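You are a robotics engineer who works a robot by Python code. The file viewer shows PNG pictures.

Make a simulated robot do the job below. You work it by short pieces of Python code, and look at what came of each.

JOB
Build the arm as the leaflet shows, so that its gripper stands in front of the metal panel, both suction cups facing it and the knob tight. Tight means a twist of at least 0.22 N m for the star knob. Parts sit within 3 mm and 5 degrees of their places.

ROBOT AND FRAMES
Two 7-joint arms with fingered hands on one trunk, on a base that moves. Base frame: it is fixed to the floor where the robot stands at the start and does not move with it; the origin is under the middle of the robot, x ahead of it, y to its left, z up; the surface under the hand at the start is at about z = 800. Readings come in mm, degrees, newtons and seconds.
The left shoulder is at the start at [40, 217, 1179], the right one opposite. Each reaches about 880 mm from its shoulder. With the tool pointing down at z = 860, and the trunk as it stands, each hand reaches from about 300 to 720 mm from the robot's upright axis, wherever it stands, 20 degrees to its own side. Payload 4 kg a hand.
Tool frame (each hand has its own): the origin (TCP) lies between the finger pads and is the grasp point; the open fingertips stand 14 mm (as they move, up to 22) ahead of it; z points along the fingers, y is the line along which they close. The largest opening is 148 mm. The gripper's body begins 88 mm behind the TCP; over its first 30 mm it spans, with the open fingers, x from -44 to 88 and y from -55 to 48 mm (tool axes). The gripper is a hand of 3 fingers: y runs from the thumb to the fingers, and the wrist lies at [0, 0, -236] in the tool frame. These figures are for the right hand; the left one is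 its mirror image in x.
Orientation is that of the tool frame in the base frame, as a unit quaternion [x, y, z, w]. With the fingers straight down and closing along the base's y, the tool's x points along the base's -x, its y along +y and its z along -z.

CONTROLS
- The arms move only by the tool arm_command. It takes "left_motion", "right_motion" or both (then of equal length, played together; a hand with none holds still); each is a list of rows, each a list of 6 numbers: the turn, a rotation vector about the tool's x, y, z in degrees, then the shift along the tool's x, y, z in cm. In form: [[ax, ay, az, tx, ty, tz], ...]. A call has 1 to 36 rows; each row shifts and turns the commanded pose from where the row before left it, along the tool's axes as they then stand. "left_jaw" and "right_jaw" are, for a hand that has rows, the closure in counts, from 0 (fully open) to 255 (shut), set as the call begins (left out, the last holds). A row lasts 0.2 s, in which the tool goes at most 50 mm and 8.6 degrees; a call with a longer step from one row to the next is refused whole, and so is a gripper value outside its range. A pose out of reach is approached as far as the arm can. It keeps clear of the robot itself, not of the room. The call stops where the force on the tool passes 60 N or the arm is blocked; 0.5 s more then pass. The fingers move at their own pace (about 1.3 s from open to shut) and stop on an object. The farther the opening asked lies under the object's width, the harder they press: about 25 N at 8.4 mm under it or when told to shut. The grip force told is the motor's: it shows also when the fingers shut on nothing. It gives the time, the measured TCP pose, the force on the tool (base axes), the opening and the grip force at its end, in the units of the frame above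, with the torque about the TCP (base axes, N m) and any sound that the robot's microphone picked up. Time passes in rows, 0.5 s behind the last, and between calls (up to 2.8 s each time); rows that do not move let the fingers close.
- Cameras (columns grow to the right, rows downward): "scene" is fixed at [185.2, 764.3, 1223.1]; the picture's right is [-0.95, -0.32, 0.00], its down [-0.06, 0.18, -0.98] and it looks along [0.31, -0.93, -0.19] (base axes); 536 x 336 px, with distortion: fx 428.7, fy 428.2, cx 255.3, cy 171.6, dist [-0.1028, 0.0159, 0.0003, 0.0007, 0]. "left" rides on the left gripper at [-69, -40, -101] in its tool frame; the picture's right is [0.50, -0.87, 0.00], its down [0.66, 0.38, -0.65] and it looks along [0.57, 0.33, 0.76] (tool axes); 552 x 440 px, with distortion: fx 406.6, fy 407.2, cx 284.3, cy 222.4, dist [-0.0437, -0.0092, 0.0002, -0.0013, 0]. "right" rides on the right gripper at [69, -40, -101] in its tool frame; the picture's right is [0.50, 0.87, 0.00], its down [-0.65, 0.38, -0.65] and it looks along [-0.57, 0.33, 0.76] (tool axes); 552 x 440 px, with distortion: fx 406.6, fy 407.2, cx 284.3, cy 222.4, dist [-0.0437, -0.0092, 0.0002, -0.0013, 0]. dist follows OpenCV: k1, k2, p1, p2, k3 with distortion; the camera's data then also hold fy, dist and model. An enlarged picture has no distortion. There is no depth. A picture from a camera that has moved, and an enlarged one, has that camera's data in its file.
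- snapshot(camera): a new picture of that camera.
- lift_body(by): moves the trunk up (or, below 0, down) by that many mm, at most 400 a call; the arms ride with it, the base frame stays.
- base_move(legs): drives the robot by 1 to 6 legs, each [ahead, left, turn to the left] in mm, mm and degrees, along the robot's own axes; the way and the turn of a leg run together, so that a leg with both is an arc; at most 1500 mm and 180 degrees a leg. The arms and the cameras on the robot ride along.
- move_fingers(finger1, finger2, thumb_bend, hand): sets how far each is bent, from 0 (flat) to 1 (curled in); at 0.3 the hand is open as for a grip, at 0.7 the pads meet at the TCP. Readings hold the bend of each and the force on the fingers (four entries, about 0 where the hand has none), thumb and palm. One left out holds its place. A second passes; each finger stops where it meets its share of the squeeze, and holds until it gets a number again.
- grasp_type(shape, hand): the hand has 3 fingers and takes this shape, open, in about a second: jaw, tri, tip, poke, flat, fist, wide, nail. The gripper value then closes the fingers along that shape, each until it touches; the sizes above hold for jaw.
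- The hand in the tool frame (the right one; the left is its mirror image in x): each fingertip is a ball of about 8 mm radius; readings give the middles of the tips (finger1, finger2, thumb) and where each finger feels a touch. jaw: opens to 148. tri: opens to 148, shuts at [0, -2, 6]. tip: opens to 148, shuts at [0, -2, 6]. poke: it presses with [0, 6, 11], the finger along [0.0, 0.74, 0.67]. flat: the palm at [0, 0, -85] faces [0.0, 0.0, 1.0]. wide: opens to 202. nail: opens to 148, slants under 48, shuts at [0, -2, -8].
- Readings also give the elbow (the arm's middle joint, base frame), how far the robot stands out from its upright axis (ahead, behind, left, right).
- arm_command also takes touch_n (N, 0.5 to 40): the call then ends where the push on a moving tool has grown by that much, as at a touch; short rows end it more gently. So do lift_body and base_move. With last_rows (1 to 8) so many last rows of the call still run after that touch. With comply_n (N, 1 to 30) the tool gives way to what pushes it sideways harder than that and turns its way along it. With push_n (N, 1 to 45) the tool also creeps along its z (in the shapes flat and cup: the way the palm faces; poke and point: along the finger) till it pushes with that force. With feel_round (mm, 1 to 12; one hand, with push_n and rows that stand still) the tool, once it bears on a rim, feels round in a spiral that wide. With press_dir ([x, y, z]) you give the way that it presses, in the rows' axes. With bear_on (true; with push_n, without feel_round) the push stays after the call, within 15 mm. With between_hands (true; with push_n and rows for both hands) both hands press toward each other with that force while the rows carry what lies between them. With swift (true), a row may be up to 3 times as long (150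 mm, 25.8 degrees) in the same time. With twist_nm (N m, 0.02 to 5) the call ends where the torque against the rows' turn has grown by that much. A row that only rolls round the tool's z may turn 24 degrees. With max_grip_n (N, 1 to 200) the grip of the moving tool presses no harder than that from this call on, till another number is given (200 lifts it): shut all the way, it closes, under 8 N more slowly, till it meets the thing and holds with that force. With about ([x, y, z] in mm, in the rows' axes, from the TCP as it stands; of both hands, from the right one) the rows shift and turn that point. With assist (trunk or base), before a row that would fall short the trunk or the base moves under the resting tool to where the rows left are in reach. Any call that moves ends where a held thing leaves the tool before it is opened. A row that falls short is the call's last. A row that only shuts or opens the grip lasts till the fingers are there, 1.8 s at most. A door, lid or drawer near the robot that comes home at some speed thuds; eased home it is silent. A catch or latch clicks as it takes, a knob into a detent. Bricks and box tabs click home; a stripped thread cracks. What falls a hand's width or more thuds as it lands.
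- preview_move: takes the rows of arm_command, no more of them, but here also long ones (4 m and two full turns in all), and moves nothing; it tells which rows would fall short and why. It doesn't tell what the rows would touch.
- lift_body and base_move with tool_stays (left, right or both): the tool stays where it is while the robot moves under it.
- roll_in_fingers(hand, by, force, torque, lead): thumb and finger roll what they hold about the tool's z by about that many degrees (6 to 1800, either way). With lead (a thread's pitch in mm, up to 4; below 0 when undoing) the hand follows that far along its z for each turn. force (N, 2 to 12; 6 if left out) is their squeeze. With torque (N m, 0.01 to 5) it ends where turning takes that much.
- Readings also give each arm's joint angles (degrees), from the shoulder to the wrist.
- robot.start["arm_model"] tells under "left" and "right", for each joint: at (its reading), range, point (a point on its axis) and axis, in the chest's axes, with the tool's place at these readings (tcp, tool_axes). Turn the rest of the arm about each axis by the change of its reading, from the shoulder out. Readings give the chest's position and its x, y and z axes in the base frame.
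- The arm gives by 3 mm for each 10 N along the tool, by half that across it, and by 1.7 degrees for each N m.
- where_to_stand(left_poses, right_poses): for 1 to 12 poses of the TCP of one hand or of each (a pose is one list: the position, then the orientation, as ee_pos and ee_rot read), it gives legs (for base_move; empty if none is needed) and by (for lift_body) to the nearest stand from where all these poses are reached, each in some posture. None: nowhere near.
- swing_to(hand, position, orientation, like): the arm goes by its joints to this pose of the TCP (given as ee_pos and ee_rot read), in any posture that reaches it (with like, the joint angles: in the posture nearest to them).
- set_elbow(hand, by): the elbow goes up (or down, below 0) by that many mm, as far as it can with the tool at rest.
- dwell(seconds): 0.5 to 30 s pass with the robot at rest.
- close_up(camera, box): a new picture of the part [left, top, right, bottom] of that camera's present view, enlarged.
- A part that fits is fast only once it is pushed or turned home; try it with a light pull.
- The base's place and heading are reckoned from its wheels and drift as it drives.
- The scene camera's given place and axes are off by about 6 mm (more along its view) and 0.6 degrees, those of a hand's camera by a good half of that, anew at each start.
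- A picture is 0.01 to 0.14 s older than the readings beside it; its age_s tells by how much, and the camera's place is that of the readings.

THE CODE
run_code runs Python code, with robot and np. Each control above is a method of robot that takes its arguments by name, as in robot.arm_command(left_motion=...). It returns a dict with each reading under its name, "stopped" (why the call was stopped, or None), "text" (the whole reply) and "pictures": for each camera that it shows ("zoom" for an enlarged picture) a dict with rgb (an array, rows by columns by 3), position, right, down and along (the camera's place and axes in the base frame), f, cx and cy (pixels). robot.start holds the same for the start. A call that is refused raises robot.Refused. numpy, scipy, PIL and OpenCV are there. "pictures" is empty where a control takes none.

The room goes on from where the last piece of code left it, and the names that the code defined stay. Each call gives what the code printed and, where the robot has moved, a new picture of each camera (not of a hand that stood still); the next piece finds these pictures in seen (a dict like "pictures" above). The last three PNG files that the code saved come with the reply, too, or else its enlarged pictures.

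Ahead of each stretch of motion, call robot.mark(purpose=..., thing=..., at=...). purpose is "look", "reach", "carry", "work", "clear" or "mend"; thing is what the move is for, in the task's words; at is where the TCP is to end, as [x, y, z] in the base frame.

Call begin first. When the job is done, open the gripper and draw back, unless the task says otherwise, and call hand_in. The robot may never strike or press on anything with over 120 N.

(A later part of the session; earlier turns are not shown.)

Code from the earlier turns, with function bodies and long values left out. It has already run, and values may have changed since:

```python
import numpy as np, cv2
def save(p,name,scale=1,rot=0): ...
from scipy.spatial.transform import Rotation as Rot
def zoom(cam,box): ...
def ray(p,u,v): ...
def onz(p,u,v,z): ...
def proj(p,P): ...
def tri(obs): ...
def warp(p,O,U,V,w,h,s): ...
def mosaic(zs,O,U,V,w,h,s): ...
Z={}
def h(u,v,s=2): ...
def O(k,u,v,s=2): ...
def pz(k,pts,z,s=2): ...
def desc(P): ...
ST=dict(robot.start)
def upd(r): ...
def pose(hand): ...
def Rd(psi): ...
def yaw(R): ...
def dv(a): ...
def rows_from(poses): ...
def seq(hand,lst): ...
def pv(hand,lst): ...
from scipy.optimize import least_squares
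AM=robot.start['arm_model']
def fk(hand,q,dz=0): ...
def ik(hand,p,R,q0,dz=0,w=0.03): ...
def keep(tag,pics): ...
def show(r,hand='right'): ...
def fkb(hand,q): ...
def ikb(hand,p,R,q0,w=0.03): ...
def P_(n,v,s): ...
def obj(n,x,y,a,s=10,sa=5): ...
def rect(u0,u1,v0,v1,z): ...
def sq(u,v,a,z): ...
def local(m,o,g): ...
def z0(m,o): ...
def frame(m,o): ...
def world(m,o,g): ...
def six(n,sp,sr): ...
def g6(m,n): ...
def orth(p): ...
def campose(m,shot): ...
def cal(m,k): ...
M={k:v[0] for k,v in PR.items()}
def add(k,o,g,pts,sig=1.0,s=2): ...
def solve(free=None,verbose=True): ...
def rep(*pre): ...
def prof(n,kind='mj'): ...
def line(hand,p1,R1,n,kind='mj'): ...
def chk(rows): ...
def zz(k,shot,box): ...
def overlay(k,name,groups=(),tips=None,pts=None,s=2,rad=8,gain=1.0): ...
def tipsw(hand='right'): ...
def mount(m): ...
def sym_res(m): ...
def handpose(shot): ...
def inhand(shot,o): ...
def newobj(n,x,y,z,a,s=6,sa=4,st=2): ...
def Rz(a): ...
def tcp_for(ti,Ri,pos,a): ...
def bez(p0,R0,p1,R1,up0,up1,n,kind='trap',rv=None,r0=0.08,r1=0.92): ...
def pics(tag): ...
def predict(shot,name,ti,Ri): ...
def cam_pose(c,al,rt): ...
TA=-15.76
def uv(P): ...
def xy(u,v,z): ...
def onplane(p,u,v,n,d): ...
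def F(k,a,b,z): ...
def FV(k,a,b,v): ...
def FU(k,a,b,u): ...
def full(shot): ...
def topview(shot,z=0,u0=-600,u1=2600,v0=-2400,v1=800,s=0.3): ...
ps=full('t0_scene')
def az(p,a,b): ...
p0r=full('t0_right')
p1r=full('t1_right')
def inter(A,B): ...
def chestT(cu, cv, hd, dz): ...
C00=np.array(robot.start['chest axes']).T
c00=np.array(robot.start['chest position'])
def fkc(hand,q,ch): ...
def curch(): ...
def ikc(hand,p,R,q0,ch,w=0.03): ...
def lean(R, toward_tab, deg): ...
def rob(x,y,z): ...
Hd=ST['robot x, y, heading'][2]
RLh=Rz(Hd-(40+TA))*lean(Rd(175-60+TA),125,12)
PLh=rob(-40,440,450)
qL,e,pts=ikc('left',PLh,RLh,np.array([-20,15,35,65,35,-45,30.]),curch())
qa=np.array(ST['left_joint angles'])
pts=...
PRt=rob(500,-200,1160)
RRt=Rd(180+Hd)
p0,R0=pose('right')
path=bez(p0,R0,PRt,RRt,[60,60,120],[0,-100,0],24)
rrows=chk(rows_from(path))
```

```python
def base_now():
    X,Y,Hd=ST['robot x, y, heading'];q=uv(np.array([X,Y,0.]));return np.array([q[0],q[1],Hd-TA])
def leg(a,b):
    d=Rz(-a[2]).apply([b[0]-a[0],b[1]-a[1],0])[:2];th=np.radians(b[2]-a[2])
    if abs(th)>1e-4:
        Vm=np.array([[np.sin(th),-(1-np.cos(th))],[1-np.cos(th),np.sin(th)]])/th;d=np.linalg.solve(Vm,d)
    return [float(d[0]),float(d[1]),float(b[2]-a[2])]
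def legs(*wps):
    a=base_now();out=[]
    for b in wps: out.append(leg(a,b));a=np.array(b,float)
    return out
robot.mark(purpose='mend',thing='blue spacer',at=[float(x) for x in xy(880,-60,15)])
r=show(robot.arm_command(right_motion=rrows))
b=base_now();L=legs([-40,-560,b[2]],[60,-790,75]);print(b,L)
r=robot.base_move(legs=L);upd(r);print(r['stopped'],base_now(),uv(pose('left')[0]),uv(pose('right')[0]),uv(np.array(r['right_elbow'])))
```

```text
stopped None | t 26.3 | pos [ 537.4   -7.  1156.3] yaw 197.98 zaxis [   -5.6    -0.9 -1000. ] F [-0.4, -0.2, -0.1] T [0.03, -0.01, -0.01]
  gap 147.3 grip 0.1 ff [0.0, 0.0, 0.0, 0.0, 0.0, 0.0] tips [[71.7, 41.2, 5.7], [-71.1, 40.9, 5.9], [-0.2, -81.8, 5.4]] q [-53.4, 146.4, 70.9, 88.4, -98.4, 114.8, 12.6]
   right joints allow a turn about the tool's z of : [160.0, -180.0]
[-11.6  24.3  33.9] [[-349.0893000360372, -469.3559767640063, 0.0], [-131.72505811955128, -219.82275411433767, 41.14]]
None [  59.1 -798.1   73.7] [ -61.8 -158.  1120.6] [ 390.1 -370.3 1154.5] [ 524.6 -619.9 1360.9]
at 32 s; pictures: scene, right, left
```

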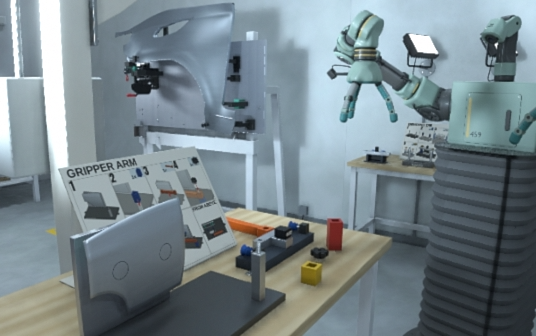

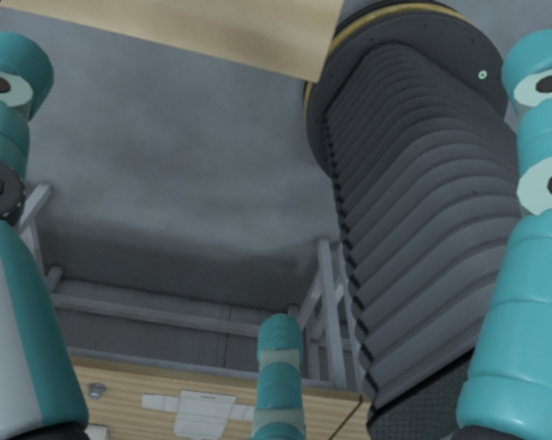

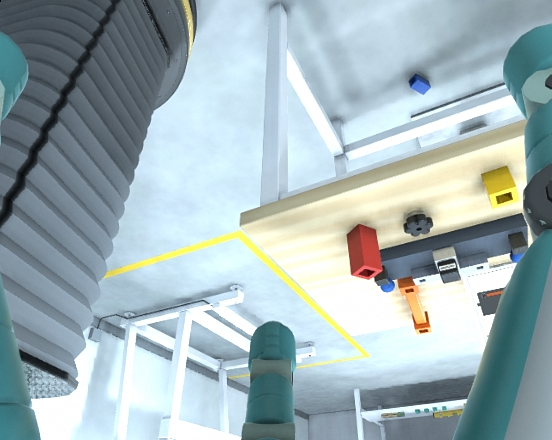

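```python
keep('t7',seen)
p7l=full('t7_left');p7r=full('t7_right')
print('benches behind',uv(onz(p7r,323,240,0)),uv(onz(p7r,42,185,0)))
print('stand foot',uv(onz(p7l,240,287,0)),uv(onz(p7l,312,345,0)),uv(onz(p7l,100,318,0)),'spacer',uv(onz(p7l,420,84,18)),'table corner',uv(onz(p7l,240,228,799)),uv(onz(p7r,319,82,799)))
zz('l7','t7_left',[380,50,530,170]);save(Z['l7'],'a.png',2)
Hd=ST['robot x, y, heading'][2]
RLh=Rz(Hd-(40+TA))*lean(Rd(175-60+TA),130,12)
for PLh in (rob(-20,490,440),rob(30,470,430)):
  qL,e,pts=ikc('left',PLh,RLh,np.array([-20,22,20,55,35,-35,30.]),curch());print(qL,e,uv(PLh),uv(pts[3]),Rz(-Hd).apply(pts[3]-rob(0,0,0)))
qa=np.array(ST['left_joint angles'])
for s in np.linspace(0,1,11):
    P,Mx,pts=fkc('left',qa+(qL-qa)*s,curch());print('tcp',uv(P),'z',uv(Mx[:,2]*100),'wr',uv(pts[5]),'el',uv(pts[3]))
```

```text
benches behind [-637.9 -795.8    0. ] [-607.4  332.     0. ]
stand foot [ 1754.7 -1444.9     0. ] [ 2926.7 -1490.9     0. ] [ 1678. -2626.     0.] spacer [789.1 -86.3  18. ] table corner [ 309.  -437.3  799. ] [ 304.2 -437.3  799. ]
[-34.3   7.9  33.5  71.8  32.3 -48.4  49.1] 0.014184146050834557 [-416.8 -679.4  440. ] [-256.  -853.   869.4] [-141.4  286.9  869.4]
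[-28.3   5.2  33.9  72.3  26.1 -52.8  53. ] 0.014620227900885052 [-383.5 -637.   430. ] [-230.4 -826.9  849.7] [-109.2  269.7  849.7]
tcp [ -65.3 -161.6 1124. ] z [ 19.3 -10.1 -97.6] wr [-110.9 -138.  1354. ] el [-257.7 -362.3 1275.5]
tcp [  41.1 -165.4 1073.4] z [ 47.3 -16.8 -86.5] wr [ -70.4 -125.9 1277.3] el [-233.5 -343.2 1212.1]
tcp [ 134.  -177.8 1052.2] z [ 75.7 -22.7 -61.3] wr [ -44.4 -124.5 1196.8] el [-214.2 -339.4 1141.9]
tcp [ 191.  -174.  1054.6] z [ 95.3 -17.5 -24.9] wr [ -33.6 -132.9 1113.3] el [-200.7 -352.4 1069. ]
tcp [ 195.8 -138.6 1051.7] z [99.3  5.6 10.3] wr [ -38.3 -152.  1027.4] el [-193.  -382.8  998.1]
tcp [ 144.2  -83.5 1006.4] z [85.9 42.7 28.3] wr [ -58.3 -184.2  939.7] el [-190.9 -430.   933.7]
tcp [ 45.3 -48.1 898.5] z [58.7 78.6 19.4] wr [ -93.1 -233.4  853. ] el [-193.8 -492.6  880.4]
tcp [-80.2 -78.2 742. ] z [ 26.   95.7 -12.8] wr [-141.4 -303.8  772.4] el [-200.7 -567.7  842.4]
tcp [-206.9 -198.7  580.9] z [ -2.6  84.7 -53.2] wr [-200.8 -398.1  706.3] el [-210.3 -651.7  823.2]
tcp [-312.2 -398.3  465.8] z [-18.9  49.8 -84.6] wr [-267.6 -515.6  665.4] el [-220.9 -739.9  825.2]
tcp [-383.5 -637.   430. ] z [-19.9   5.9 -97.8] wr [-336.6 -650.7  660.6] el [-230.4 -826.9  849.7]
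at 32 s; pictures: a.png
```

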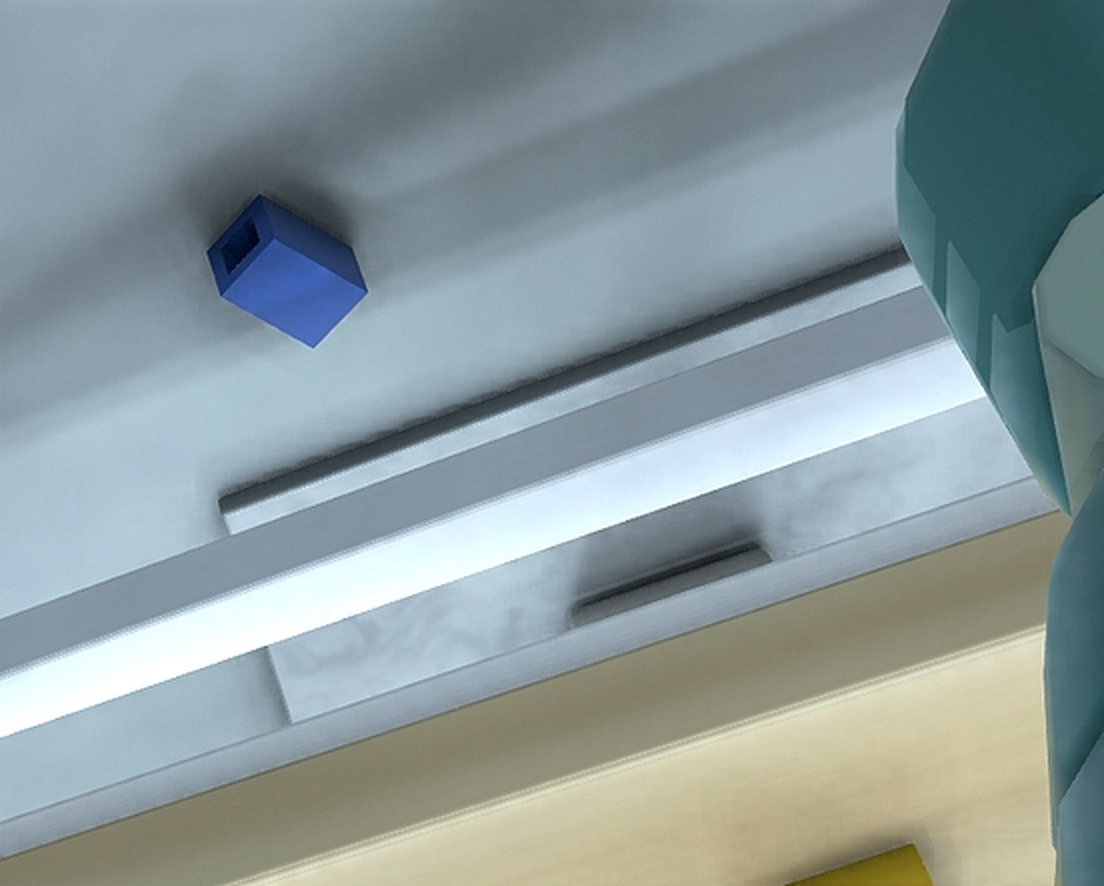

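```python
robot.mark(purpose='mend',thing='blue spacer',at=[float(x) for x in xy(880,-60,15)])
try:
    r=show(robot.swing_to(hand='left',position=[float(x) for x in PLh],orientation=[float(x) for x in RLh.as_quat()],like=[float(x) for x in qL]),'left')
    print(uv(pose('left')[0]),uv(np.array(r['left_elbow'])),r['stands out'])
except robot.Refused as e: print('refused',e)
```

```text
stopped None | t 41.3 | pos [-541.5 -508.7  430.7] yaw 132.63 zaxis [-177.9  109.6 -977.9] F [-1.0, 0.2, -0.4] T [0.02, 0.0, 0.04]
  gap 147.8 grip 0.0 ff [0.0, 0.0, 0.0, 0.1, 0.0, 0.0] tips [[-70.9, 41.4, 6.1], [70.9, 41.3, 5.1], [-0.3, -82.3, 6.5]] q [-28.6, 5.7, 33.5, 72.5, 26.7, -53.1, 53.5]
[-383.  -636.7  430.7] [-227.2 -827.6  848.7] [595.0, 276.0, 541.0, 471.0]
at 41 s; pictures: scene, left
```

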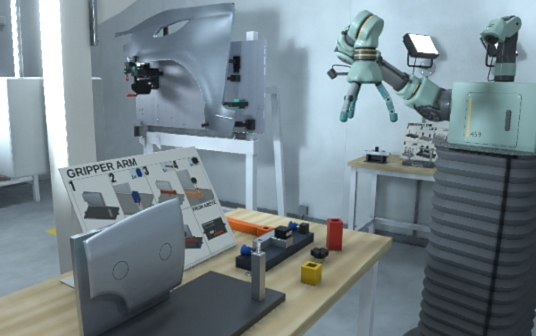

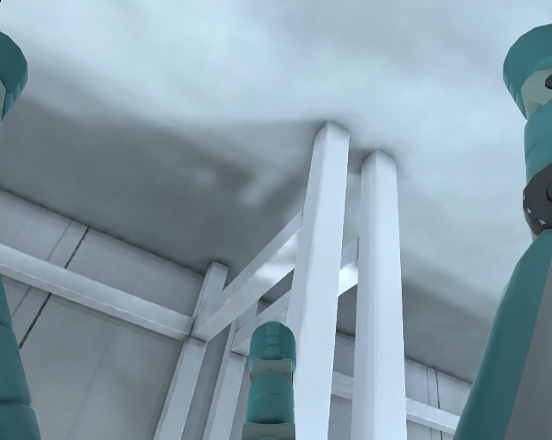

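```python
b=base_now();L=legs([1250,-840,b[2]],[1400,-660,40]);print(b,L)
r=robot.base_move(legs=L);upd(r);print(r['stopped'],base_now(),uv(pose('left')[0]),uv(pose('right')[0]),uv(np.array(r['right_elbow'])))
```

```text
[  59.1 -798.2   73.7] [[294.882875082903, -1154.5662610930578, 0.0], [236.11878527817794, -27.468438988594084, -33.66]]
None [1429.7 -652.8   39.8] [1155.6 -270.4  429.5] [1949.3 -481.2 1154.6] [1916.4 -760.4 1363.8]
at 50 s; pictures: scene, right, left
```

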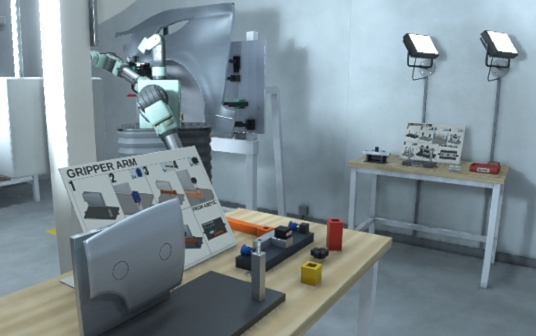

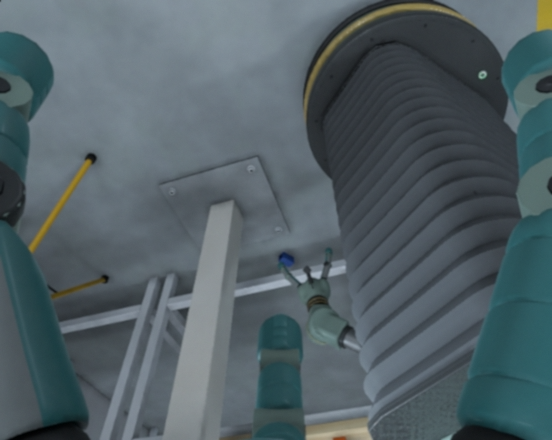

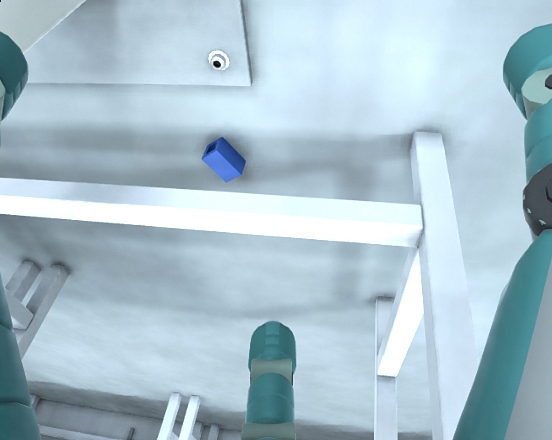

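```python
keep('t8',seen)
zz('l8a','t8_left',[150,35,310,225]);save(Z['l8a'],'a.png',2)
zz('l8b','t8_left',[340,110,500,270]);overlay('l8b','b.png',gain=0.5)
zz('r8','t8_right',[150,145,370,355]);save(Z['r8'],'c.png',2)
```

```text
at 50 s; pictures: a.png, b.png, c.png
```

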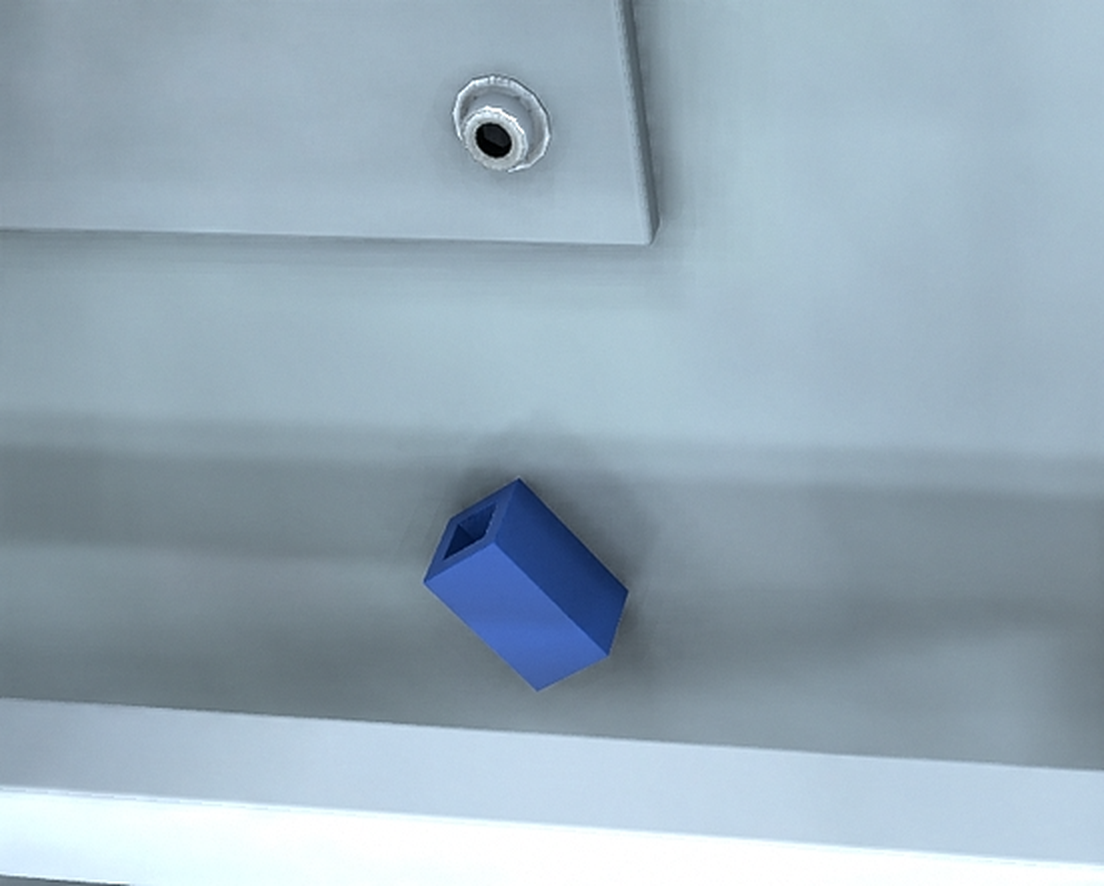

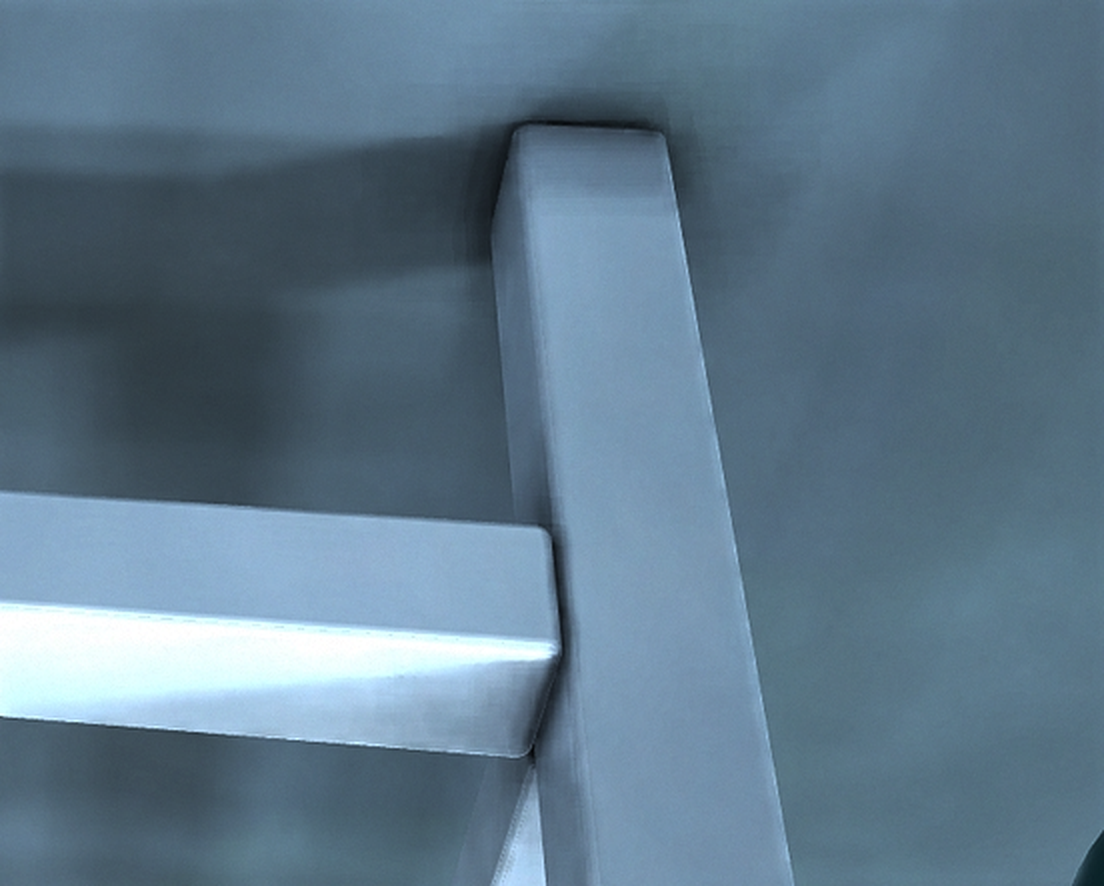

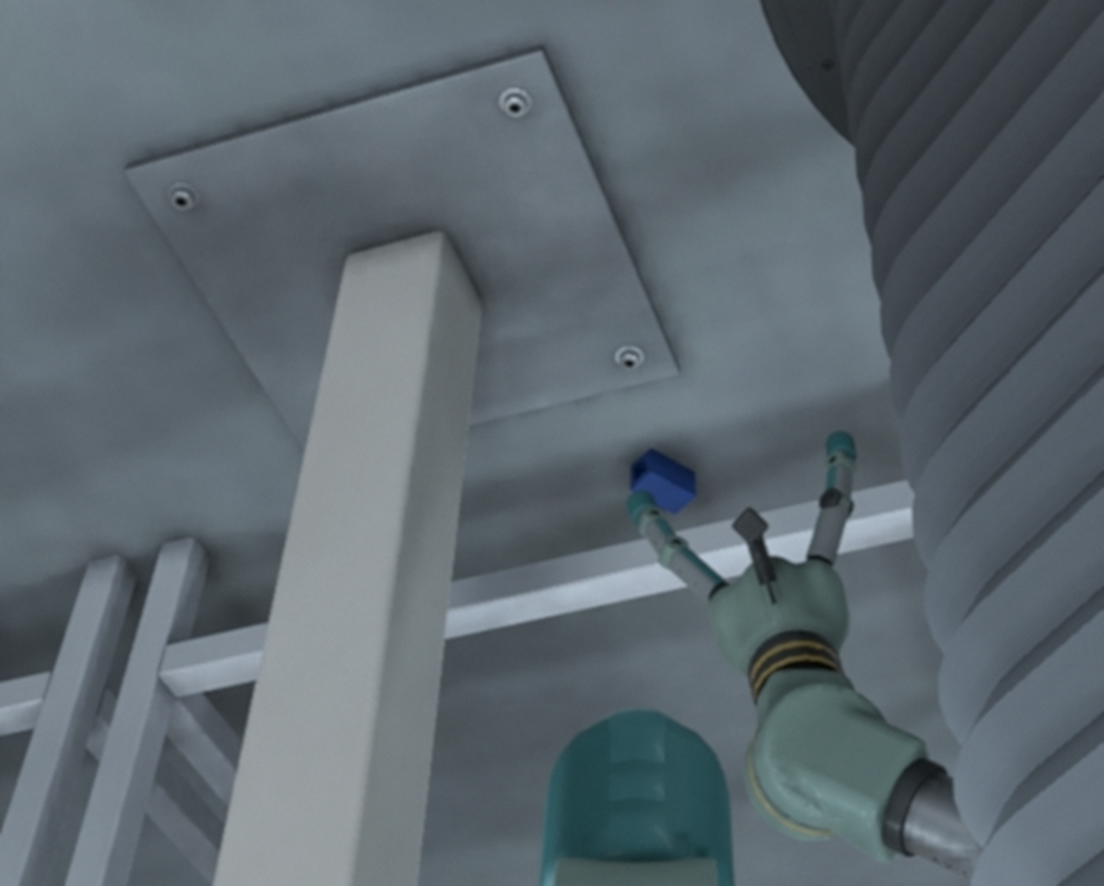

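```python
top=np.array([F('l8a',a,b,35.5) for a,b in [(495,541),(609,655),(538,691),(423,581)]]);print('spacer top',top,top.mean(0));desc(top)
print('bot',[F('l8a',a,b,0) for a,b in [(519,478),(629,593),(448,519)]])
print('leg foot',[F('l8b',a,b,0) for a,b in [(515,123),(665,129),(491,222)]])
u0=F('l8b',515,123,0)[0]
print('rail',[FU('l8b',a,b,u0) for a,b in [(545,527),(558,648)]])
for zr in(142,146):print('rail lower edge',[F(k,a,b,zr) for k,a,b in [('l8a',0,698),('l8a',1103,770),('l8b',0,492),('l8b',545,527)]])
print('plate corner',F('l8a',660,226,0),F('l8a',650,244,12),F('l8a',0,230,12),F('l8a',618,0,12),'bolt',uv(tri([(cal(M,'l8a'),*h(494,140)),(cal(M,'r8'),*h(629,361))])[0]),'corner',uv(tri([(cal(M,'l8a'),*h(650,244)),(cal(M,'r8'),*h(677,375))])[0]))
print('plate r',[F('r8',a,b,12) for a,b in [(125,171),(541,52),(677,375)]],'pillar',[F('r8',a,b,12) for a,b in [(346,255),(442,230),(482,303)]])
print('spacer r',uv(tri([(cal(M,'l8a'),*h(519,478)),(cal(M,'r8'),*h(651,449))])[0]))
```

```text
spacer top [[ 855.6  -80.4   35.5]
 [ 804.7 -111.3   35.5]
 [ 785.8  -80.9   35.5]
 [ 837.2  -49.8   35.5]] [820.8 -80.6  35.5]
 c [820.8 -80.6  35.5] len [59.5 35.8 60.  35.7] ang [-148.7  121.9   31.2  -58.9]
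bot [array([855. , -79.7,   0. ]), array([ 803.3, -110.9,    0. ]), array([836.3, -48.8,   0. ])]
leg foot [array([ 870.1, -379.2,    0. ]), array([ 868.7, -418. ,    0. ]), array([ 836.4, -377.5,    0. ])]
rail [array([ 870.1, -377. ,  150.5]), array([ 870.1, -377.3,  186.5])]
rail lower edge [array([878. ,  44.3, 142. ]), array([ 865.2, -289.1,  142. ]), array([ 865.9, -252.7,  142. ]), array([ 861.3, -378.9,  142. ])]
rail lower edge [array([882. ,  40.7, 146. ]), array([ 869.3, -289.2,  146. ]), array([ 870. , -253.2,  146. ]), array([ 865.4, -378. ,  146. ])]
plate corner [ 951.2 -146.     0. ] [ 952.2 -145.5   12. ] [959.   67.5  12. ] [1025.7 -148.4   12. ] bolt [ 989.1 -106.7   16.9] corner [ 952.8 -145.    13.2]
plate r [array([1355.8,  233.4,   12. ]), array([1339.3, -161.4,   12. ]), array([ 951.5, -143.8,   12. ])] pillar [array([1201.3,   92.8,   12. ]), array([1196.6,   -2.9,   12. ]), array([1103.8,   -1.5,   12. ])]
spacer r [861.2 -83.    8.4]
at 50 s; pictures: none, as the robot has not moved
```

```python
r=show(robot.move_fingers(finger1=0.72,finger2=0.0,thumb_bend=0.72,hand='left'),'left');print(r['left_bend'])
save(zoom('right',[255,215,375,355]),'a.png',2)
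```

```text
stopped None | t 50.9 | pos [1038.4 -574.1  429.7] yaw 98.79 zaxis [ -85.1  190.8 -977.9] F [0.3, 0.3, -0.3] T [0.01, 0.0, 0.0]
  gap 8.8 grip 0.0 ff [0.0, 0.0, 0.1, 0.1, 0.0, 0.0] tips [[-18.1, 10.5, 8.2], [97.1, 56.0, -13.7], [0.8, -6.0, 5.6]] q [-28.5, 5.6, 33.5, 72.6, 26.5, -53.2, 53.6]
   left_mean force : [0.18, 0.07, -0.06]
   right_mean force : [0.13, -0.08, -0.02]
[0.62, 0.02, 0.71]
at 51 s; pictures: scene, left, a.png
```

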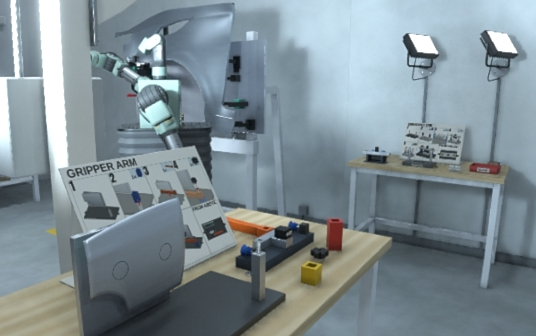

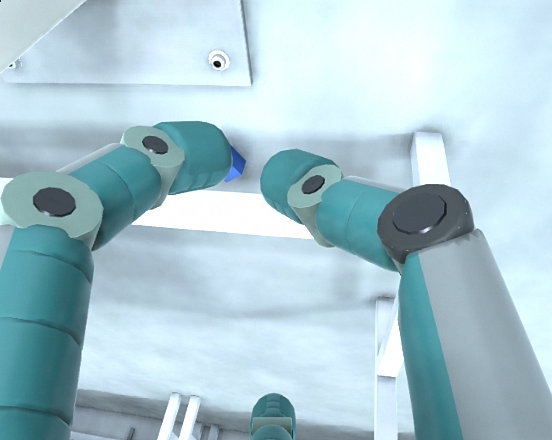

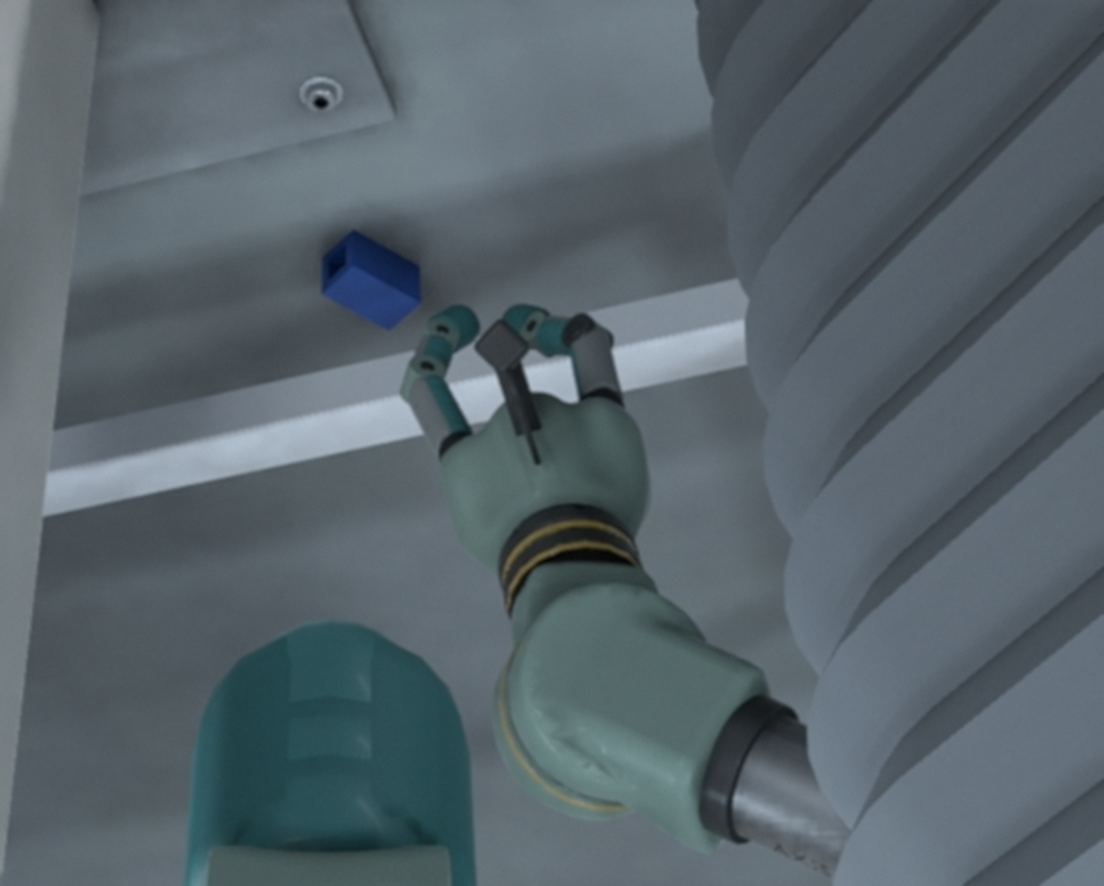

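```python
r=show(robot.grasp_type(shape='fist',hand='left'),'left');print(r['left_bend'])
r=show(robot.move_fingers(finger2=0.0,hand='left'),'left');print(r['left_bend'])
save(zoom('right',[255,215,375,355]),'a.png',2)
```

```text
stopped None | t 52.5 | pos [1038.3 -574.1  429.7] yaw 98.79 zaxis [ -85.1  190.8 -977.9] F [0.3, 0.2, -0.8] T [-0.02, 0.02, 0.0]
  gap 0.0 grip 0.1 ff [0.0, 0.0, 0.0, 0.1, 0.1, 0.1] tips [[-3.3, -20.8, -12.0], [3.9, -21.1, -8.3], [0.2, 15.7, -13.6]] q [-28.5, 5.6, 33.5, 72.6, 26.5, -53.2, 53.6]
[0.8, 0.79, 0.9]
stopped None | t 53.9 | pos [1038.3 -574.1  429.7] yaw 98.79 zaxis [ -85.1  190.8 -977.9] F [-0.4, 0.6, -1.1] T [0.0, -0.02, 0.01]
  gap 23.7 grip 0.0 ff [0.1, 0.0, 0.1, 0.0, 0.0, 0.1] tips [[-1.9, -20.3, -15.7], [37.0, 21.0, 10.1], [-0.5, 18.1, -19.4]] q [-28.5, 5.6, 33.5, 72.6, 26.5, -53.2, 53.6]
   left_mean force : [0.06, 0.09, -0.16]
   right_mean force : [0.0, -0.01, -0.08]
[0.82, 0.51, 0.88]
at 54 s; pictures: scene, left, a.png
```

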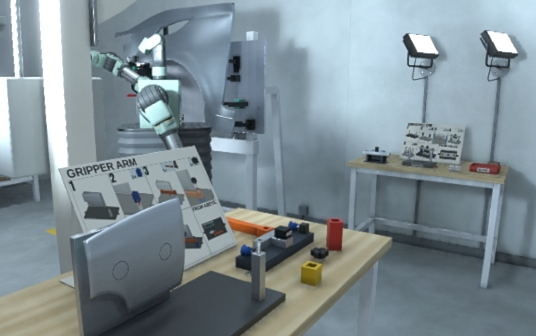

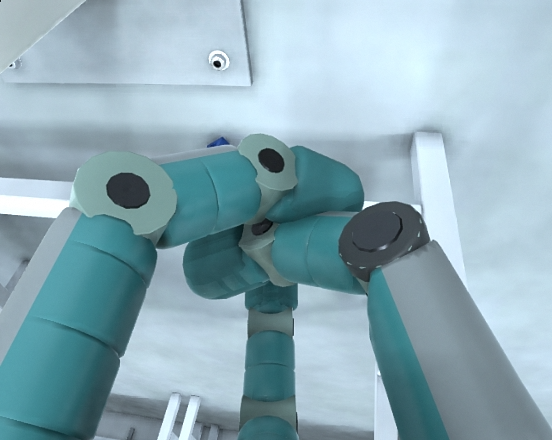

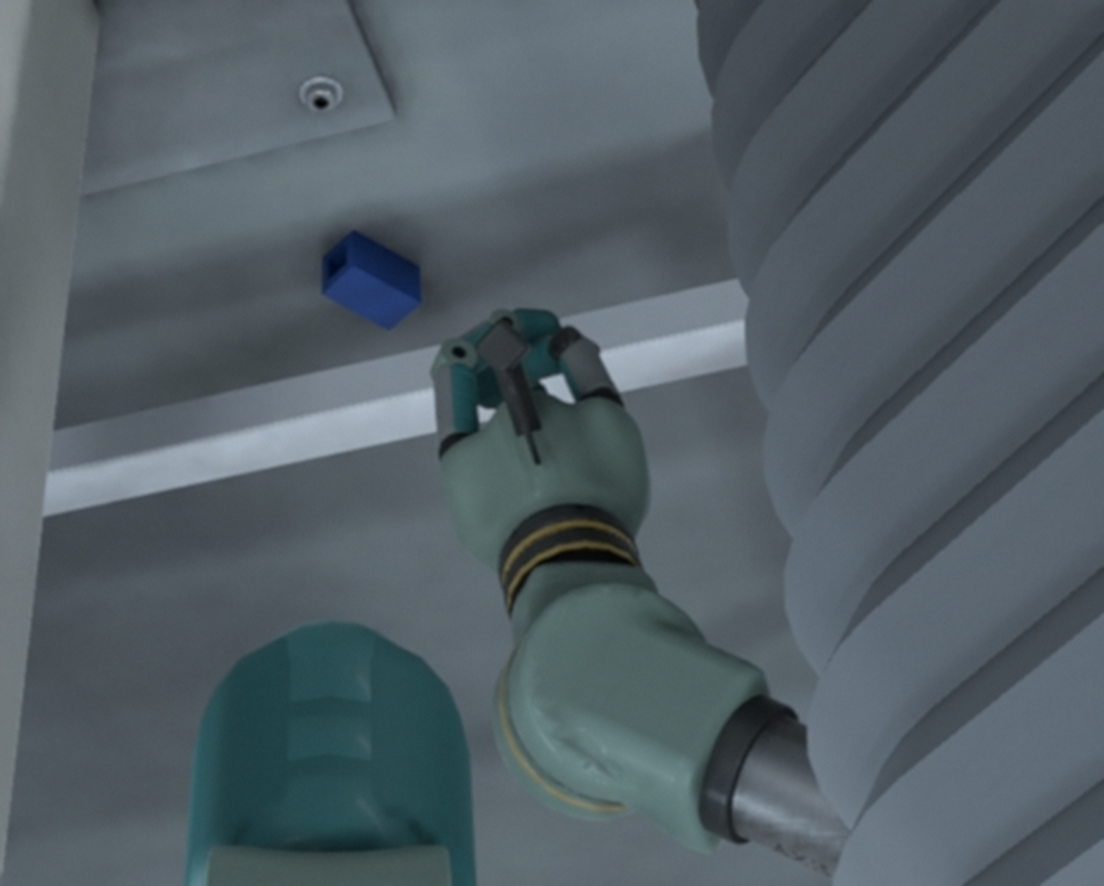

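```python
print('yellow post foot',uv(onz(full('t8_right'),91,158,0)))
r=show(robot.lift_body(by=-350),'left');print(r['left_bend'],r['trunk travel left (down, up)'],r['chest position'])
if r['left_bend'][1]>0.3:
    r=show(robot.move_fingers(finger2=0.15,hand='left'),'left');print(r['left_bend'])
print(uv(pose('left')[0]),uv(np.array(r['left_elbow'])))
```

```text
yellow post foot [1541.5  404.8    0. ]
stopped None | t 58.7 | pos [1038.9 -572.3   82.3] yaw 98.91 zaxis [ -85.3  190.7 -977.9] F [-0.7, 0.3, -0.4] T [0.0, -0.01, 0.03]
  gap 24.5 grip 0.0 ff [0.1, 0.1, 0.1, 0.0, 0.0, 0.0] tips [[-1.0, -19.7, -15.5], [97.0, 56.1, -12.9], [0.9, 18.2, -21.2]] q [-28.3, 5.6, 33.5, 72.2, 26.5, -53.0, 53.5]
[0.82, 0.04, 0.91] [0.0, 506.0] [1202.9, -1016.2, 831.2]
[1155.3 -268.6   82.3] [1172.8 -514.9  503.5]
at 59 s; pictures: scene, right, left
```

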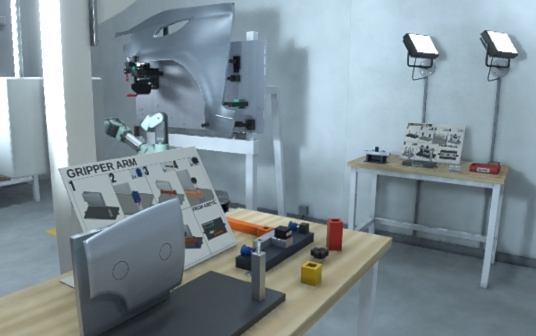

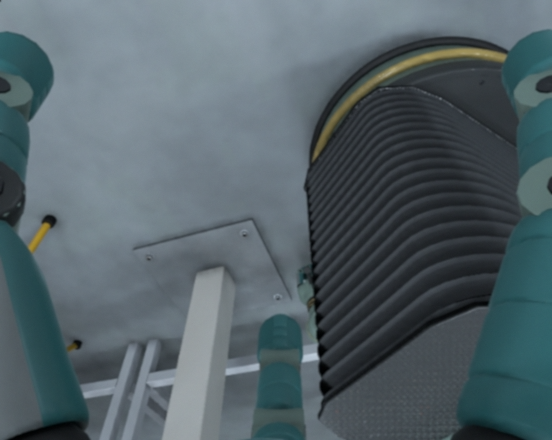

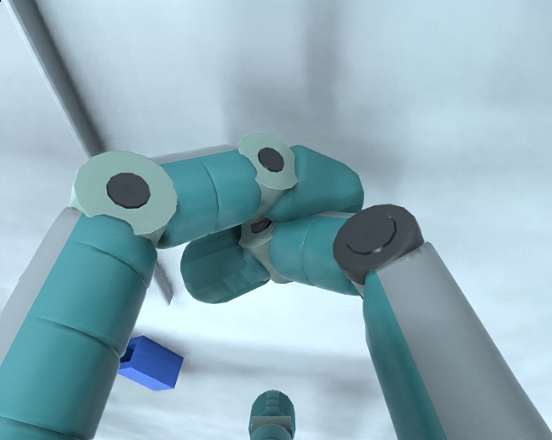

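```python
prof_z=np.linspace(-260,-60,201);prof_r=np.interp(prof_z,[-260,-236,-200,-181,-175,-145,-120,-105,-85,-60],[62,62,55,45,31,31,45,52,54,72])
from scipy.interpolate import CubicSpline
fb=CubicSpline([0.03,0.3,0.51,0.62,0.71],[[112,-13.3],[82,6],[42.5,10.1],[21,8.2],[6,5.6]])
def rail_clear(u,z,tau,ur=882):
    t=np.radians(tau);pu=u-prof_z*np.sin(t)-prof_r*np.cos(t);pz_=z-prof_z*np.cos(t)+prof_r*np.sin(t)
    du=pu-ur;dz=np.maximum(np.maximum(148-pz_,pz_-187),0)
    return np.min(np.where(dz>0,np.hypot(np.maximum(du,0),dz),du))
for b in (0.03,0.1,0.2,0.3,0.4):
    rr,zt_=fb(b);out=[]
    for tau in (0,5,10,15,20,25):
        t=np.radians(tau);z=max(10,22-rr*np.sin(t)+zt_*np.cos(t));u=860
        while rail_clear(u,z,tau)<10:u+=1
        out.append('t%d tcp(%d,%d) tip(%d,%d)'%(tau,u,z,u-rr*np.cos(t)-zt_*np.sin(t),z+rr*np.sin(t)-zt_*np.cos(t)))
    print(b,*out,sep=' | ')
Rh=lean(Rd(178-60+TA),150,15)
for C in [(1225,-462,45),(1210,-462,48),(1240,-465,50)]:
  ch=chestT(*C,-347.5)
  for pos in [(1000,-140,55),(903,-50,40),(903,-50,10),(930,-170,10),(990,-215,10)]:
    q,e,pts=ikc('left',xy(*pos),Rh,np.array(ST['left_joint angles']),ch)
    print(C,pos,q,round(e,1),'el',uv(pts[3]),'wr',uv(pts[5]),np.linalg.norm(pts[5]-pts[1]).round())
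```

```text
0.03 | t0 tcp(937,10) tip(825,23) | t5 tcp(919,10) tip(808,33) | t10 tcp(909,10) tip(801,42) | t15 tcp(899,10) tip(794,51) | t20 tcp(888,10) tip(787,60) | t25 tcp(875,10) tip(779,69)
0.1 | t0 tcp(932,15) tip(824,22) | t5 tcp(919,10) tip(812,26) | t10 tcp(909,10) tip(804,35) | t15 tcp(899,10) tip(796,44) | t20 tcp(888,10) tip(789,53) | t25 tcp(875,10) tip(780,61)
0.2 | t0 tcp(936,22) tip(839,22) | t5 tcp(922,14) tip(825,22) | t10 tcp(909,10) tip(813,26) | t15 tcp(899,10) tip(805,34) | t20 tcp(888,10) tip(796,42) | t25 tcp(875,10) tip(786,50)
0.3 | t0 tcp(939,28) tip(857,22) | t5 tcp(926,20) tip(843,22) | t10 tcp(912,13) tip(830,22) | t15 tcp(899,10) tip(818,25) | t20 tcp(888,10) tip(808,32) | t25 tcp(875,10) tip(798,39)
0.4 | t0 tcp(940,31) tip(875,22) | t5 tcp(929,25) tip(864,22) | t10 tcp(917,19) tip(852,22) | t15 tcp(903,14) tip(838,22) | t20 tcp(888,10) tip(824,23) | t25 tcp(875,10) tip(813,28)
(1225, -462, 45) (1000, -140, 55) [-21.5  -4.2  31.8  70.6   4.8 -54.2  62.7] 0.0 el [1032.1 -365.3  481.7] wr [1052.8 -170.3  282.7] 562.0
(1225, -462, 45) (903, -50, 40) [-15.1  14.2  30.3  46.5  19.1 -43.4  51.3] 0.0 el [ 981.6 -252.8  486. ] wr [955.8 -80.4 267.7] 615.0
(1225, -462, 45) (903, -50, 10) [ -5.7  18.5  25.8  21.9  17.4 -26.2  44.8] 0.1 el [1006.4 -194.   488.1] wr [955.9 -80.4 237.8] 643.0
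(1225, -462, 45) (930, -170, 10) [-21.2   2.5  31.8  49.3   4.9 -33.2  55.7] 0.0 el [1003.2 -333.8  482.3] wr [ 982.8 -200.3  237.7] 611.0
(1225, -462, 45) (990, -215, 10) [-21.8  -6.9  33.3  55.9  -7.3 -35.1  62.6] 0.0 el [1042.4 -378.5  483.3] wr [1042.8 -245.3  237.7] 598.0
(1210, -462, 48) (1000, -140, 55) [-19.1  -5.1  29.8  70.7   2.2 -55.8  63.4] 0.0 el [1027.2 -368.8  477.7] wr [1052.8 -170.3  282.7] 562.0
(1210, -462, 48) (903, -50, 40) [-12.4  12.7  28.9  48.3  15.6 -46.1  53.1] 0.0 el [ 973.6 -260.2  480.8] wr [955.8 -80.4 267.7] 612.0
(1210, -462, 48) (903, -50, 10) [ -4.3  16.4  24.9  26.3  12.  -30.5  49.7] 0.1 el [ 992.6 -208.   483.6] wr [955.8 -80.4 237.8] 640.0
(1210, -462, 48) (930, -170, 10) [-19.3   1.4  30.3  51.    1.8 -35.9  57.3] 0.0 el [ 995.3 -341.7  478.4] wr [ 982.8 -200.3  237.7] 607.0
(1210, -462, 48) (990, -215, 10) [-20.1  -7.6  31.   56.5 -10.  -37.2  64.4] 0.0 el [1034.2 -383.3  480.5] wr [1042.8 -245.3  237.7] 596.0
(1240, -465, 50) (1000, -140, 55) [-19.7  -2.3  29.4  69.5   5.1 -54.8  60.4] 0.0 el [1038.3 -369.5  478.2] wr [1052.8 -170.3  282.7] 565.0
(1240, -465, 50) (903, -50, 40) [-11.1  15.8  27.7  43.6  18.5 -43.1  48.4] 0.0 el [ 988.5 -252.9  485. ] wr [955.8 -80.4 267.7] 620.0
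(1240, -465, 50) (903, -50, 10) [  1.5  20.7  22.9  12.   17.1 -21.3  38.2] 1.8 el [1017.5 -176.3  494.8] wr [956.2 -81.2 239.3] 646.0
(1240, -465, 50) (930, -170, 10) [-19.2   4.7  29.   48.2   5.6 -33.9  53.3] 0.0 el [1006.9 -337.8  479.8] wr [ 982.8 -200.3  237.7] 613.0
(1240, -465, 50) (990, -215, 10) [-20.7  -4.7  30.4  55.4  -6.1 -36.   60.2] 0.0 el [1045.7 -383.9  480.3] wr [1042.8 -245.3  237.7] 599.0
at 59 s; pictures: none, as the robot has not moved
```

```python
Cg=np.array([1200,-452,46.]);b=base_now()
Rh=lean(Rd(178-60+TA),120,14)
rel=Rz(-Cg[2]).apply([990-Cg[0],-75-Cg[1],55]);P1=rob(*rel);R1=Rz(b[2]-Cg[2])*Rh
print(rel,uv(P1),ikc('left',P1,R1,np.array(ST['left_joint angles']),curch())[:2])
rows=chk(rows_from(line('left',P1,R1,8)))
t=robot.preview_move(left_motion=rows)['text'];print(t)
if 'every row' in t:
    r=show(robot.arm_command(left_motion=rows),'left');print(uv(pose('left')[0]),uv(np.array(r['left_elbow'])),r['chest position'])
    r=robot.base_move(legs=legs(Cg),touch_n=8);upd(r);print(r['stopped'],base_now(),uv(pose('left')[0]),uv(np.array(r['left_elbow'])),r['left_bend'])
```

```text
[125.3 412.9  55. ] [1261.8 -255.4   55. ] (array([-18.2,   0.3,  30.5,  67.5,  11.7, -48.8,  57.1]), np.float64(0.005419640724742302))
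rows 8 max turn 1.0 max step 21.2
every row is in reach
left fingertips at the last pose, as now bent (base frame): [[1148.0, -613.0, 64.0], [1044.0, -549.0, 81.0], [1144.0, -578.0, 79.0]]
stopped None | t 60.6 | pos [1144.6 -590.2   54.7] yaw 96.17 zaxis [ -34.9  238.7 -970.5] F [-0.1, 0.7, 0.3] T [-0.01, 0.0, -0.01]
  gap 24.5 grip 0.1 ff [0.1, 0.0, 0.0, 0.1, 0.0, 0.1] tips [[-1.0, -19.7, -15.5], [97.0, 56.1, -12.9], [0.9, 18.2, -21.2]] q [-19.2, 0.8, 28.8, 68.3, 12.1, -49.0, 59.1]
   left joints allow a turn about the tool's z of : [360.0, 0.0]
[1261.9 -257.1   54.7] [1235.  -505.4  477.6] [1202.4, -1013.9, 830.9]
None [1204.7 -447.2   45.9] [992.7 -76.9  54. ] [ 996.2 -326.9  477.4] [0.82, 0.04, 0.91]
at 67 s; pictures: scene, right, left
```

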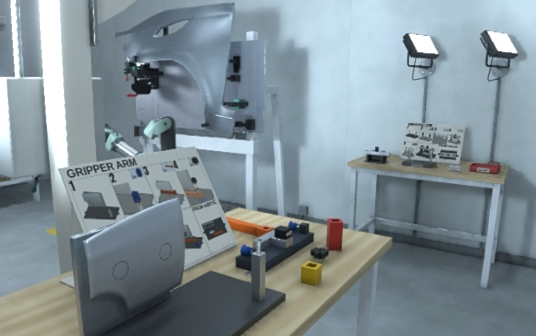

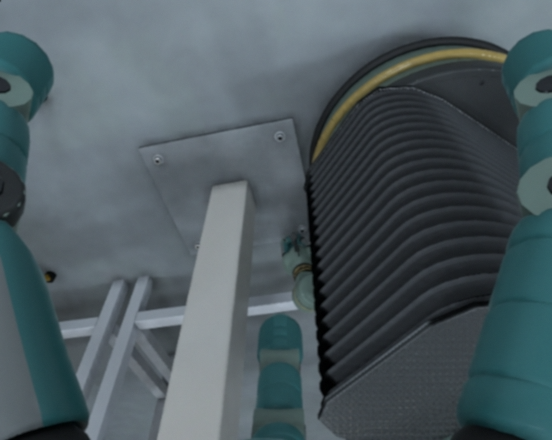

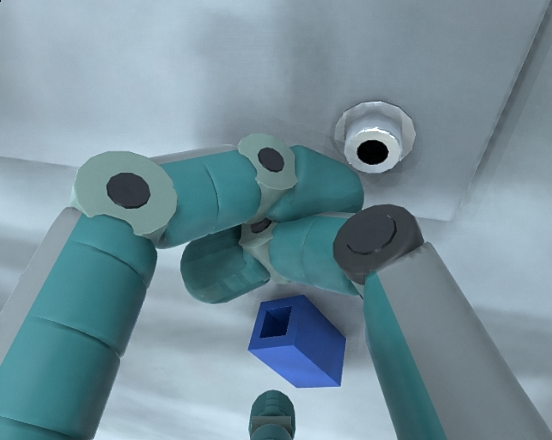

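```python
keep('t9',seen)
zz('l9','t9_left',[220,275,380,410]);save(Z['l9'],'a.png',2)
zz('l9b','t9_left',[320,60,520,240]);save(Z['l9b'],'b.png',2)
```

```text
at 67 s; pictures: a.png, b.png
```

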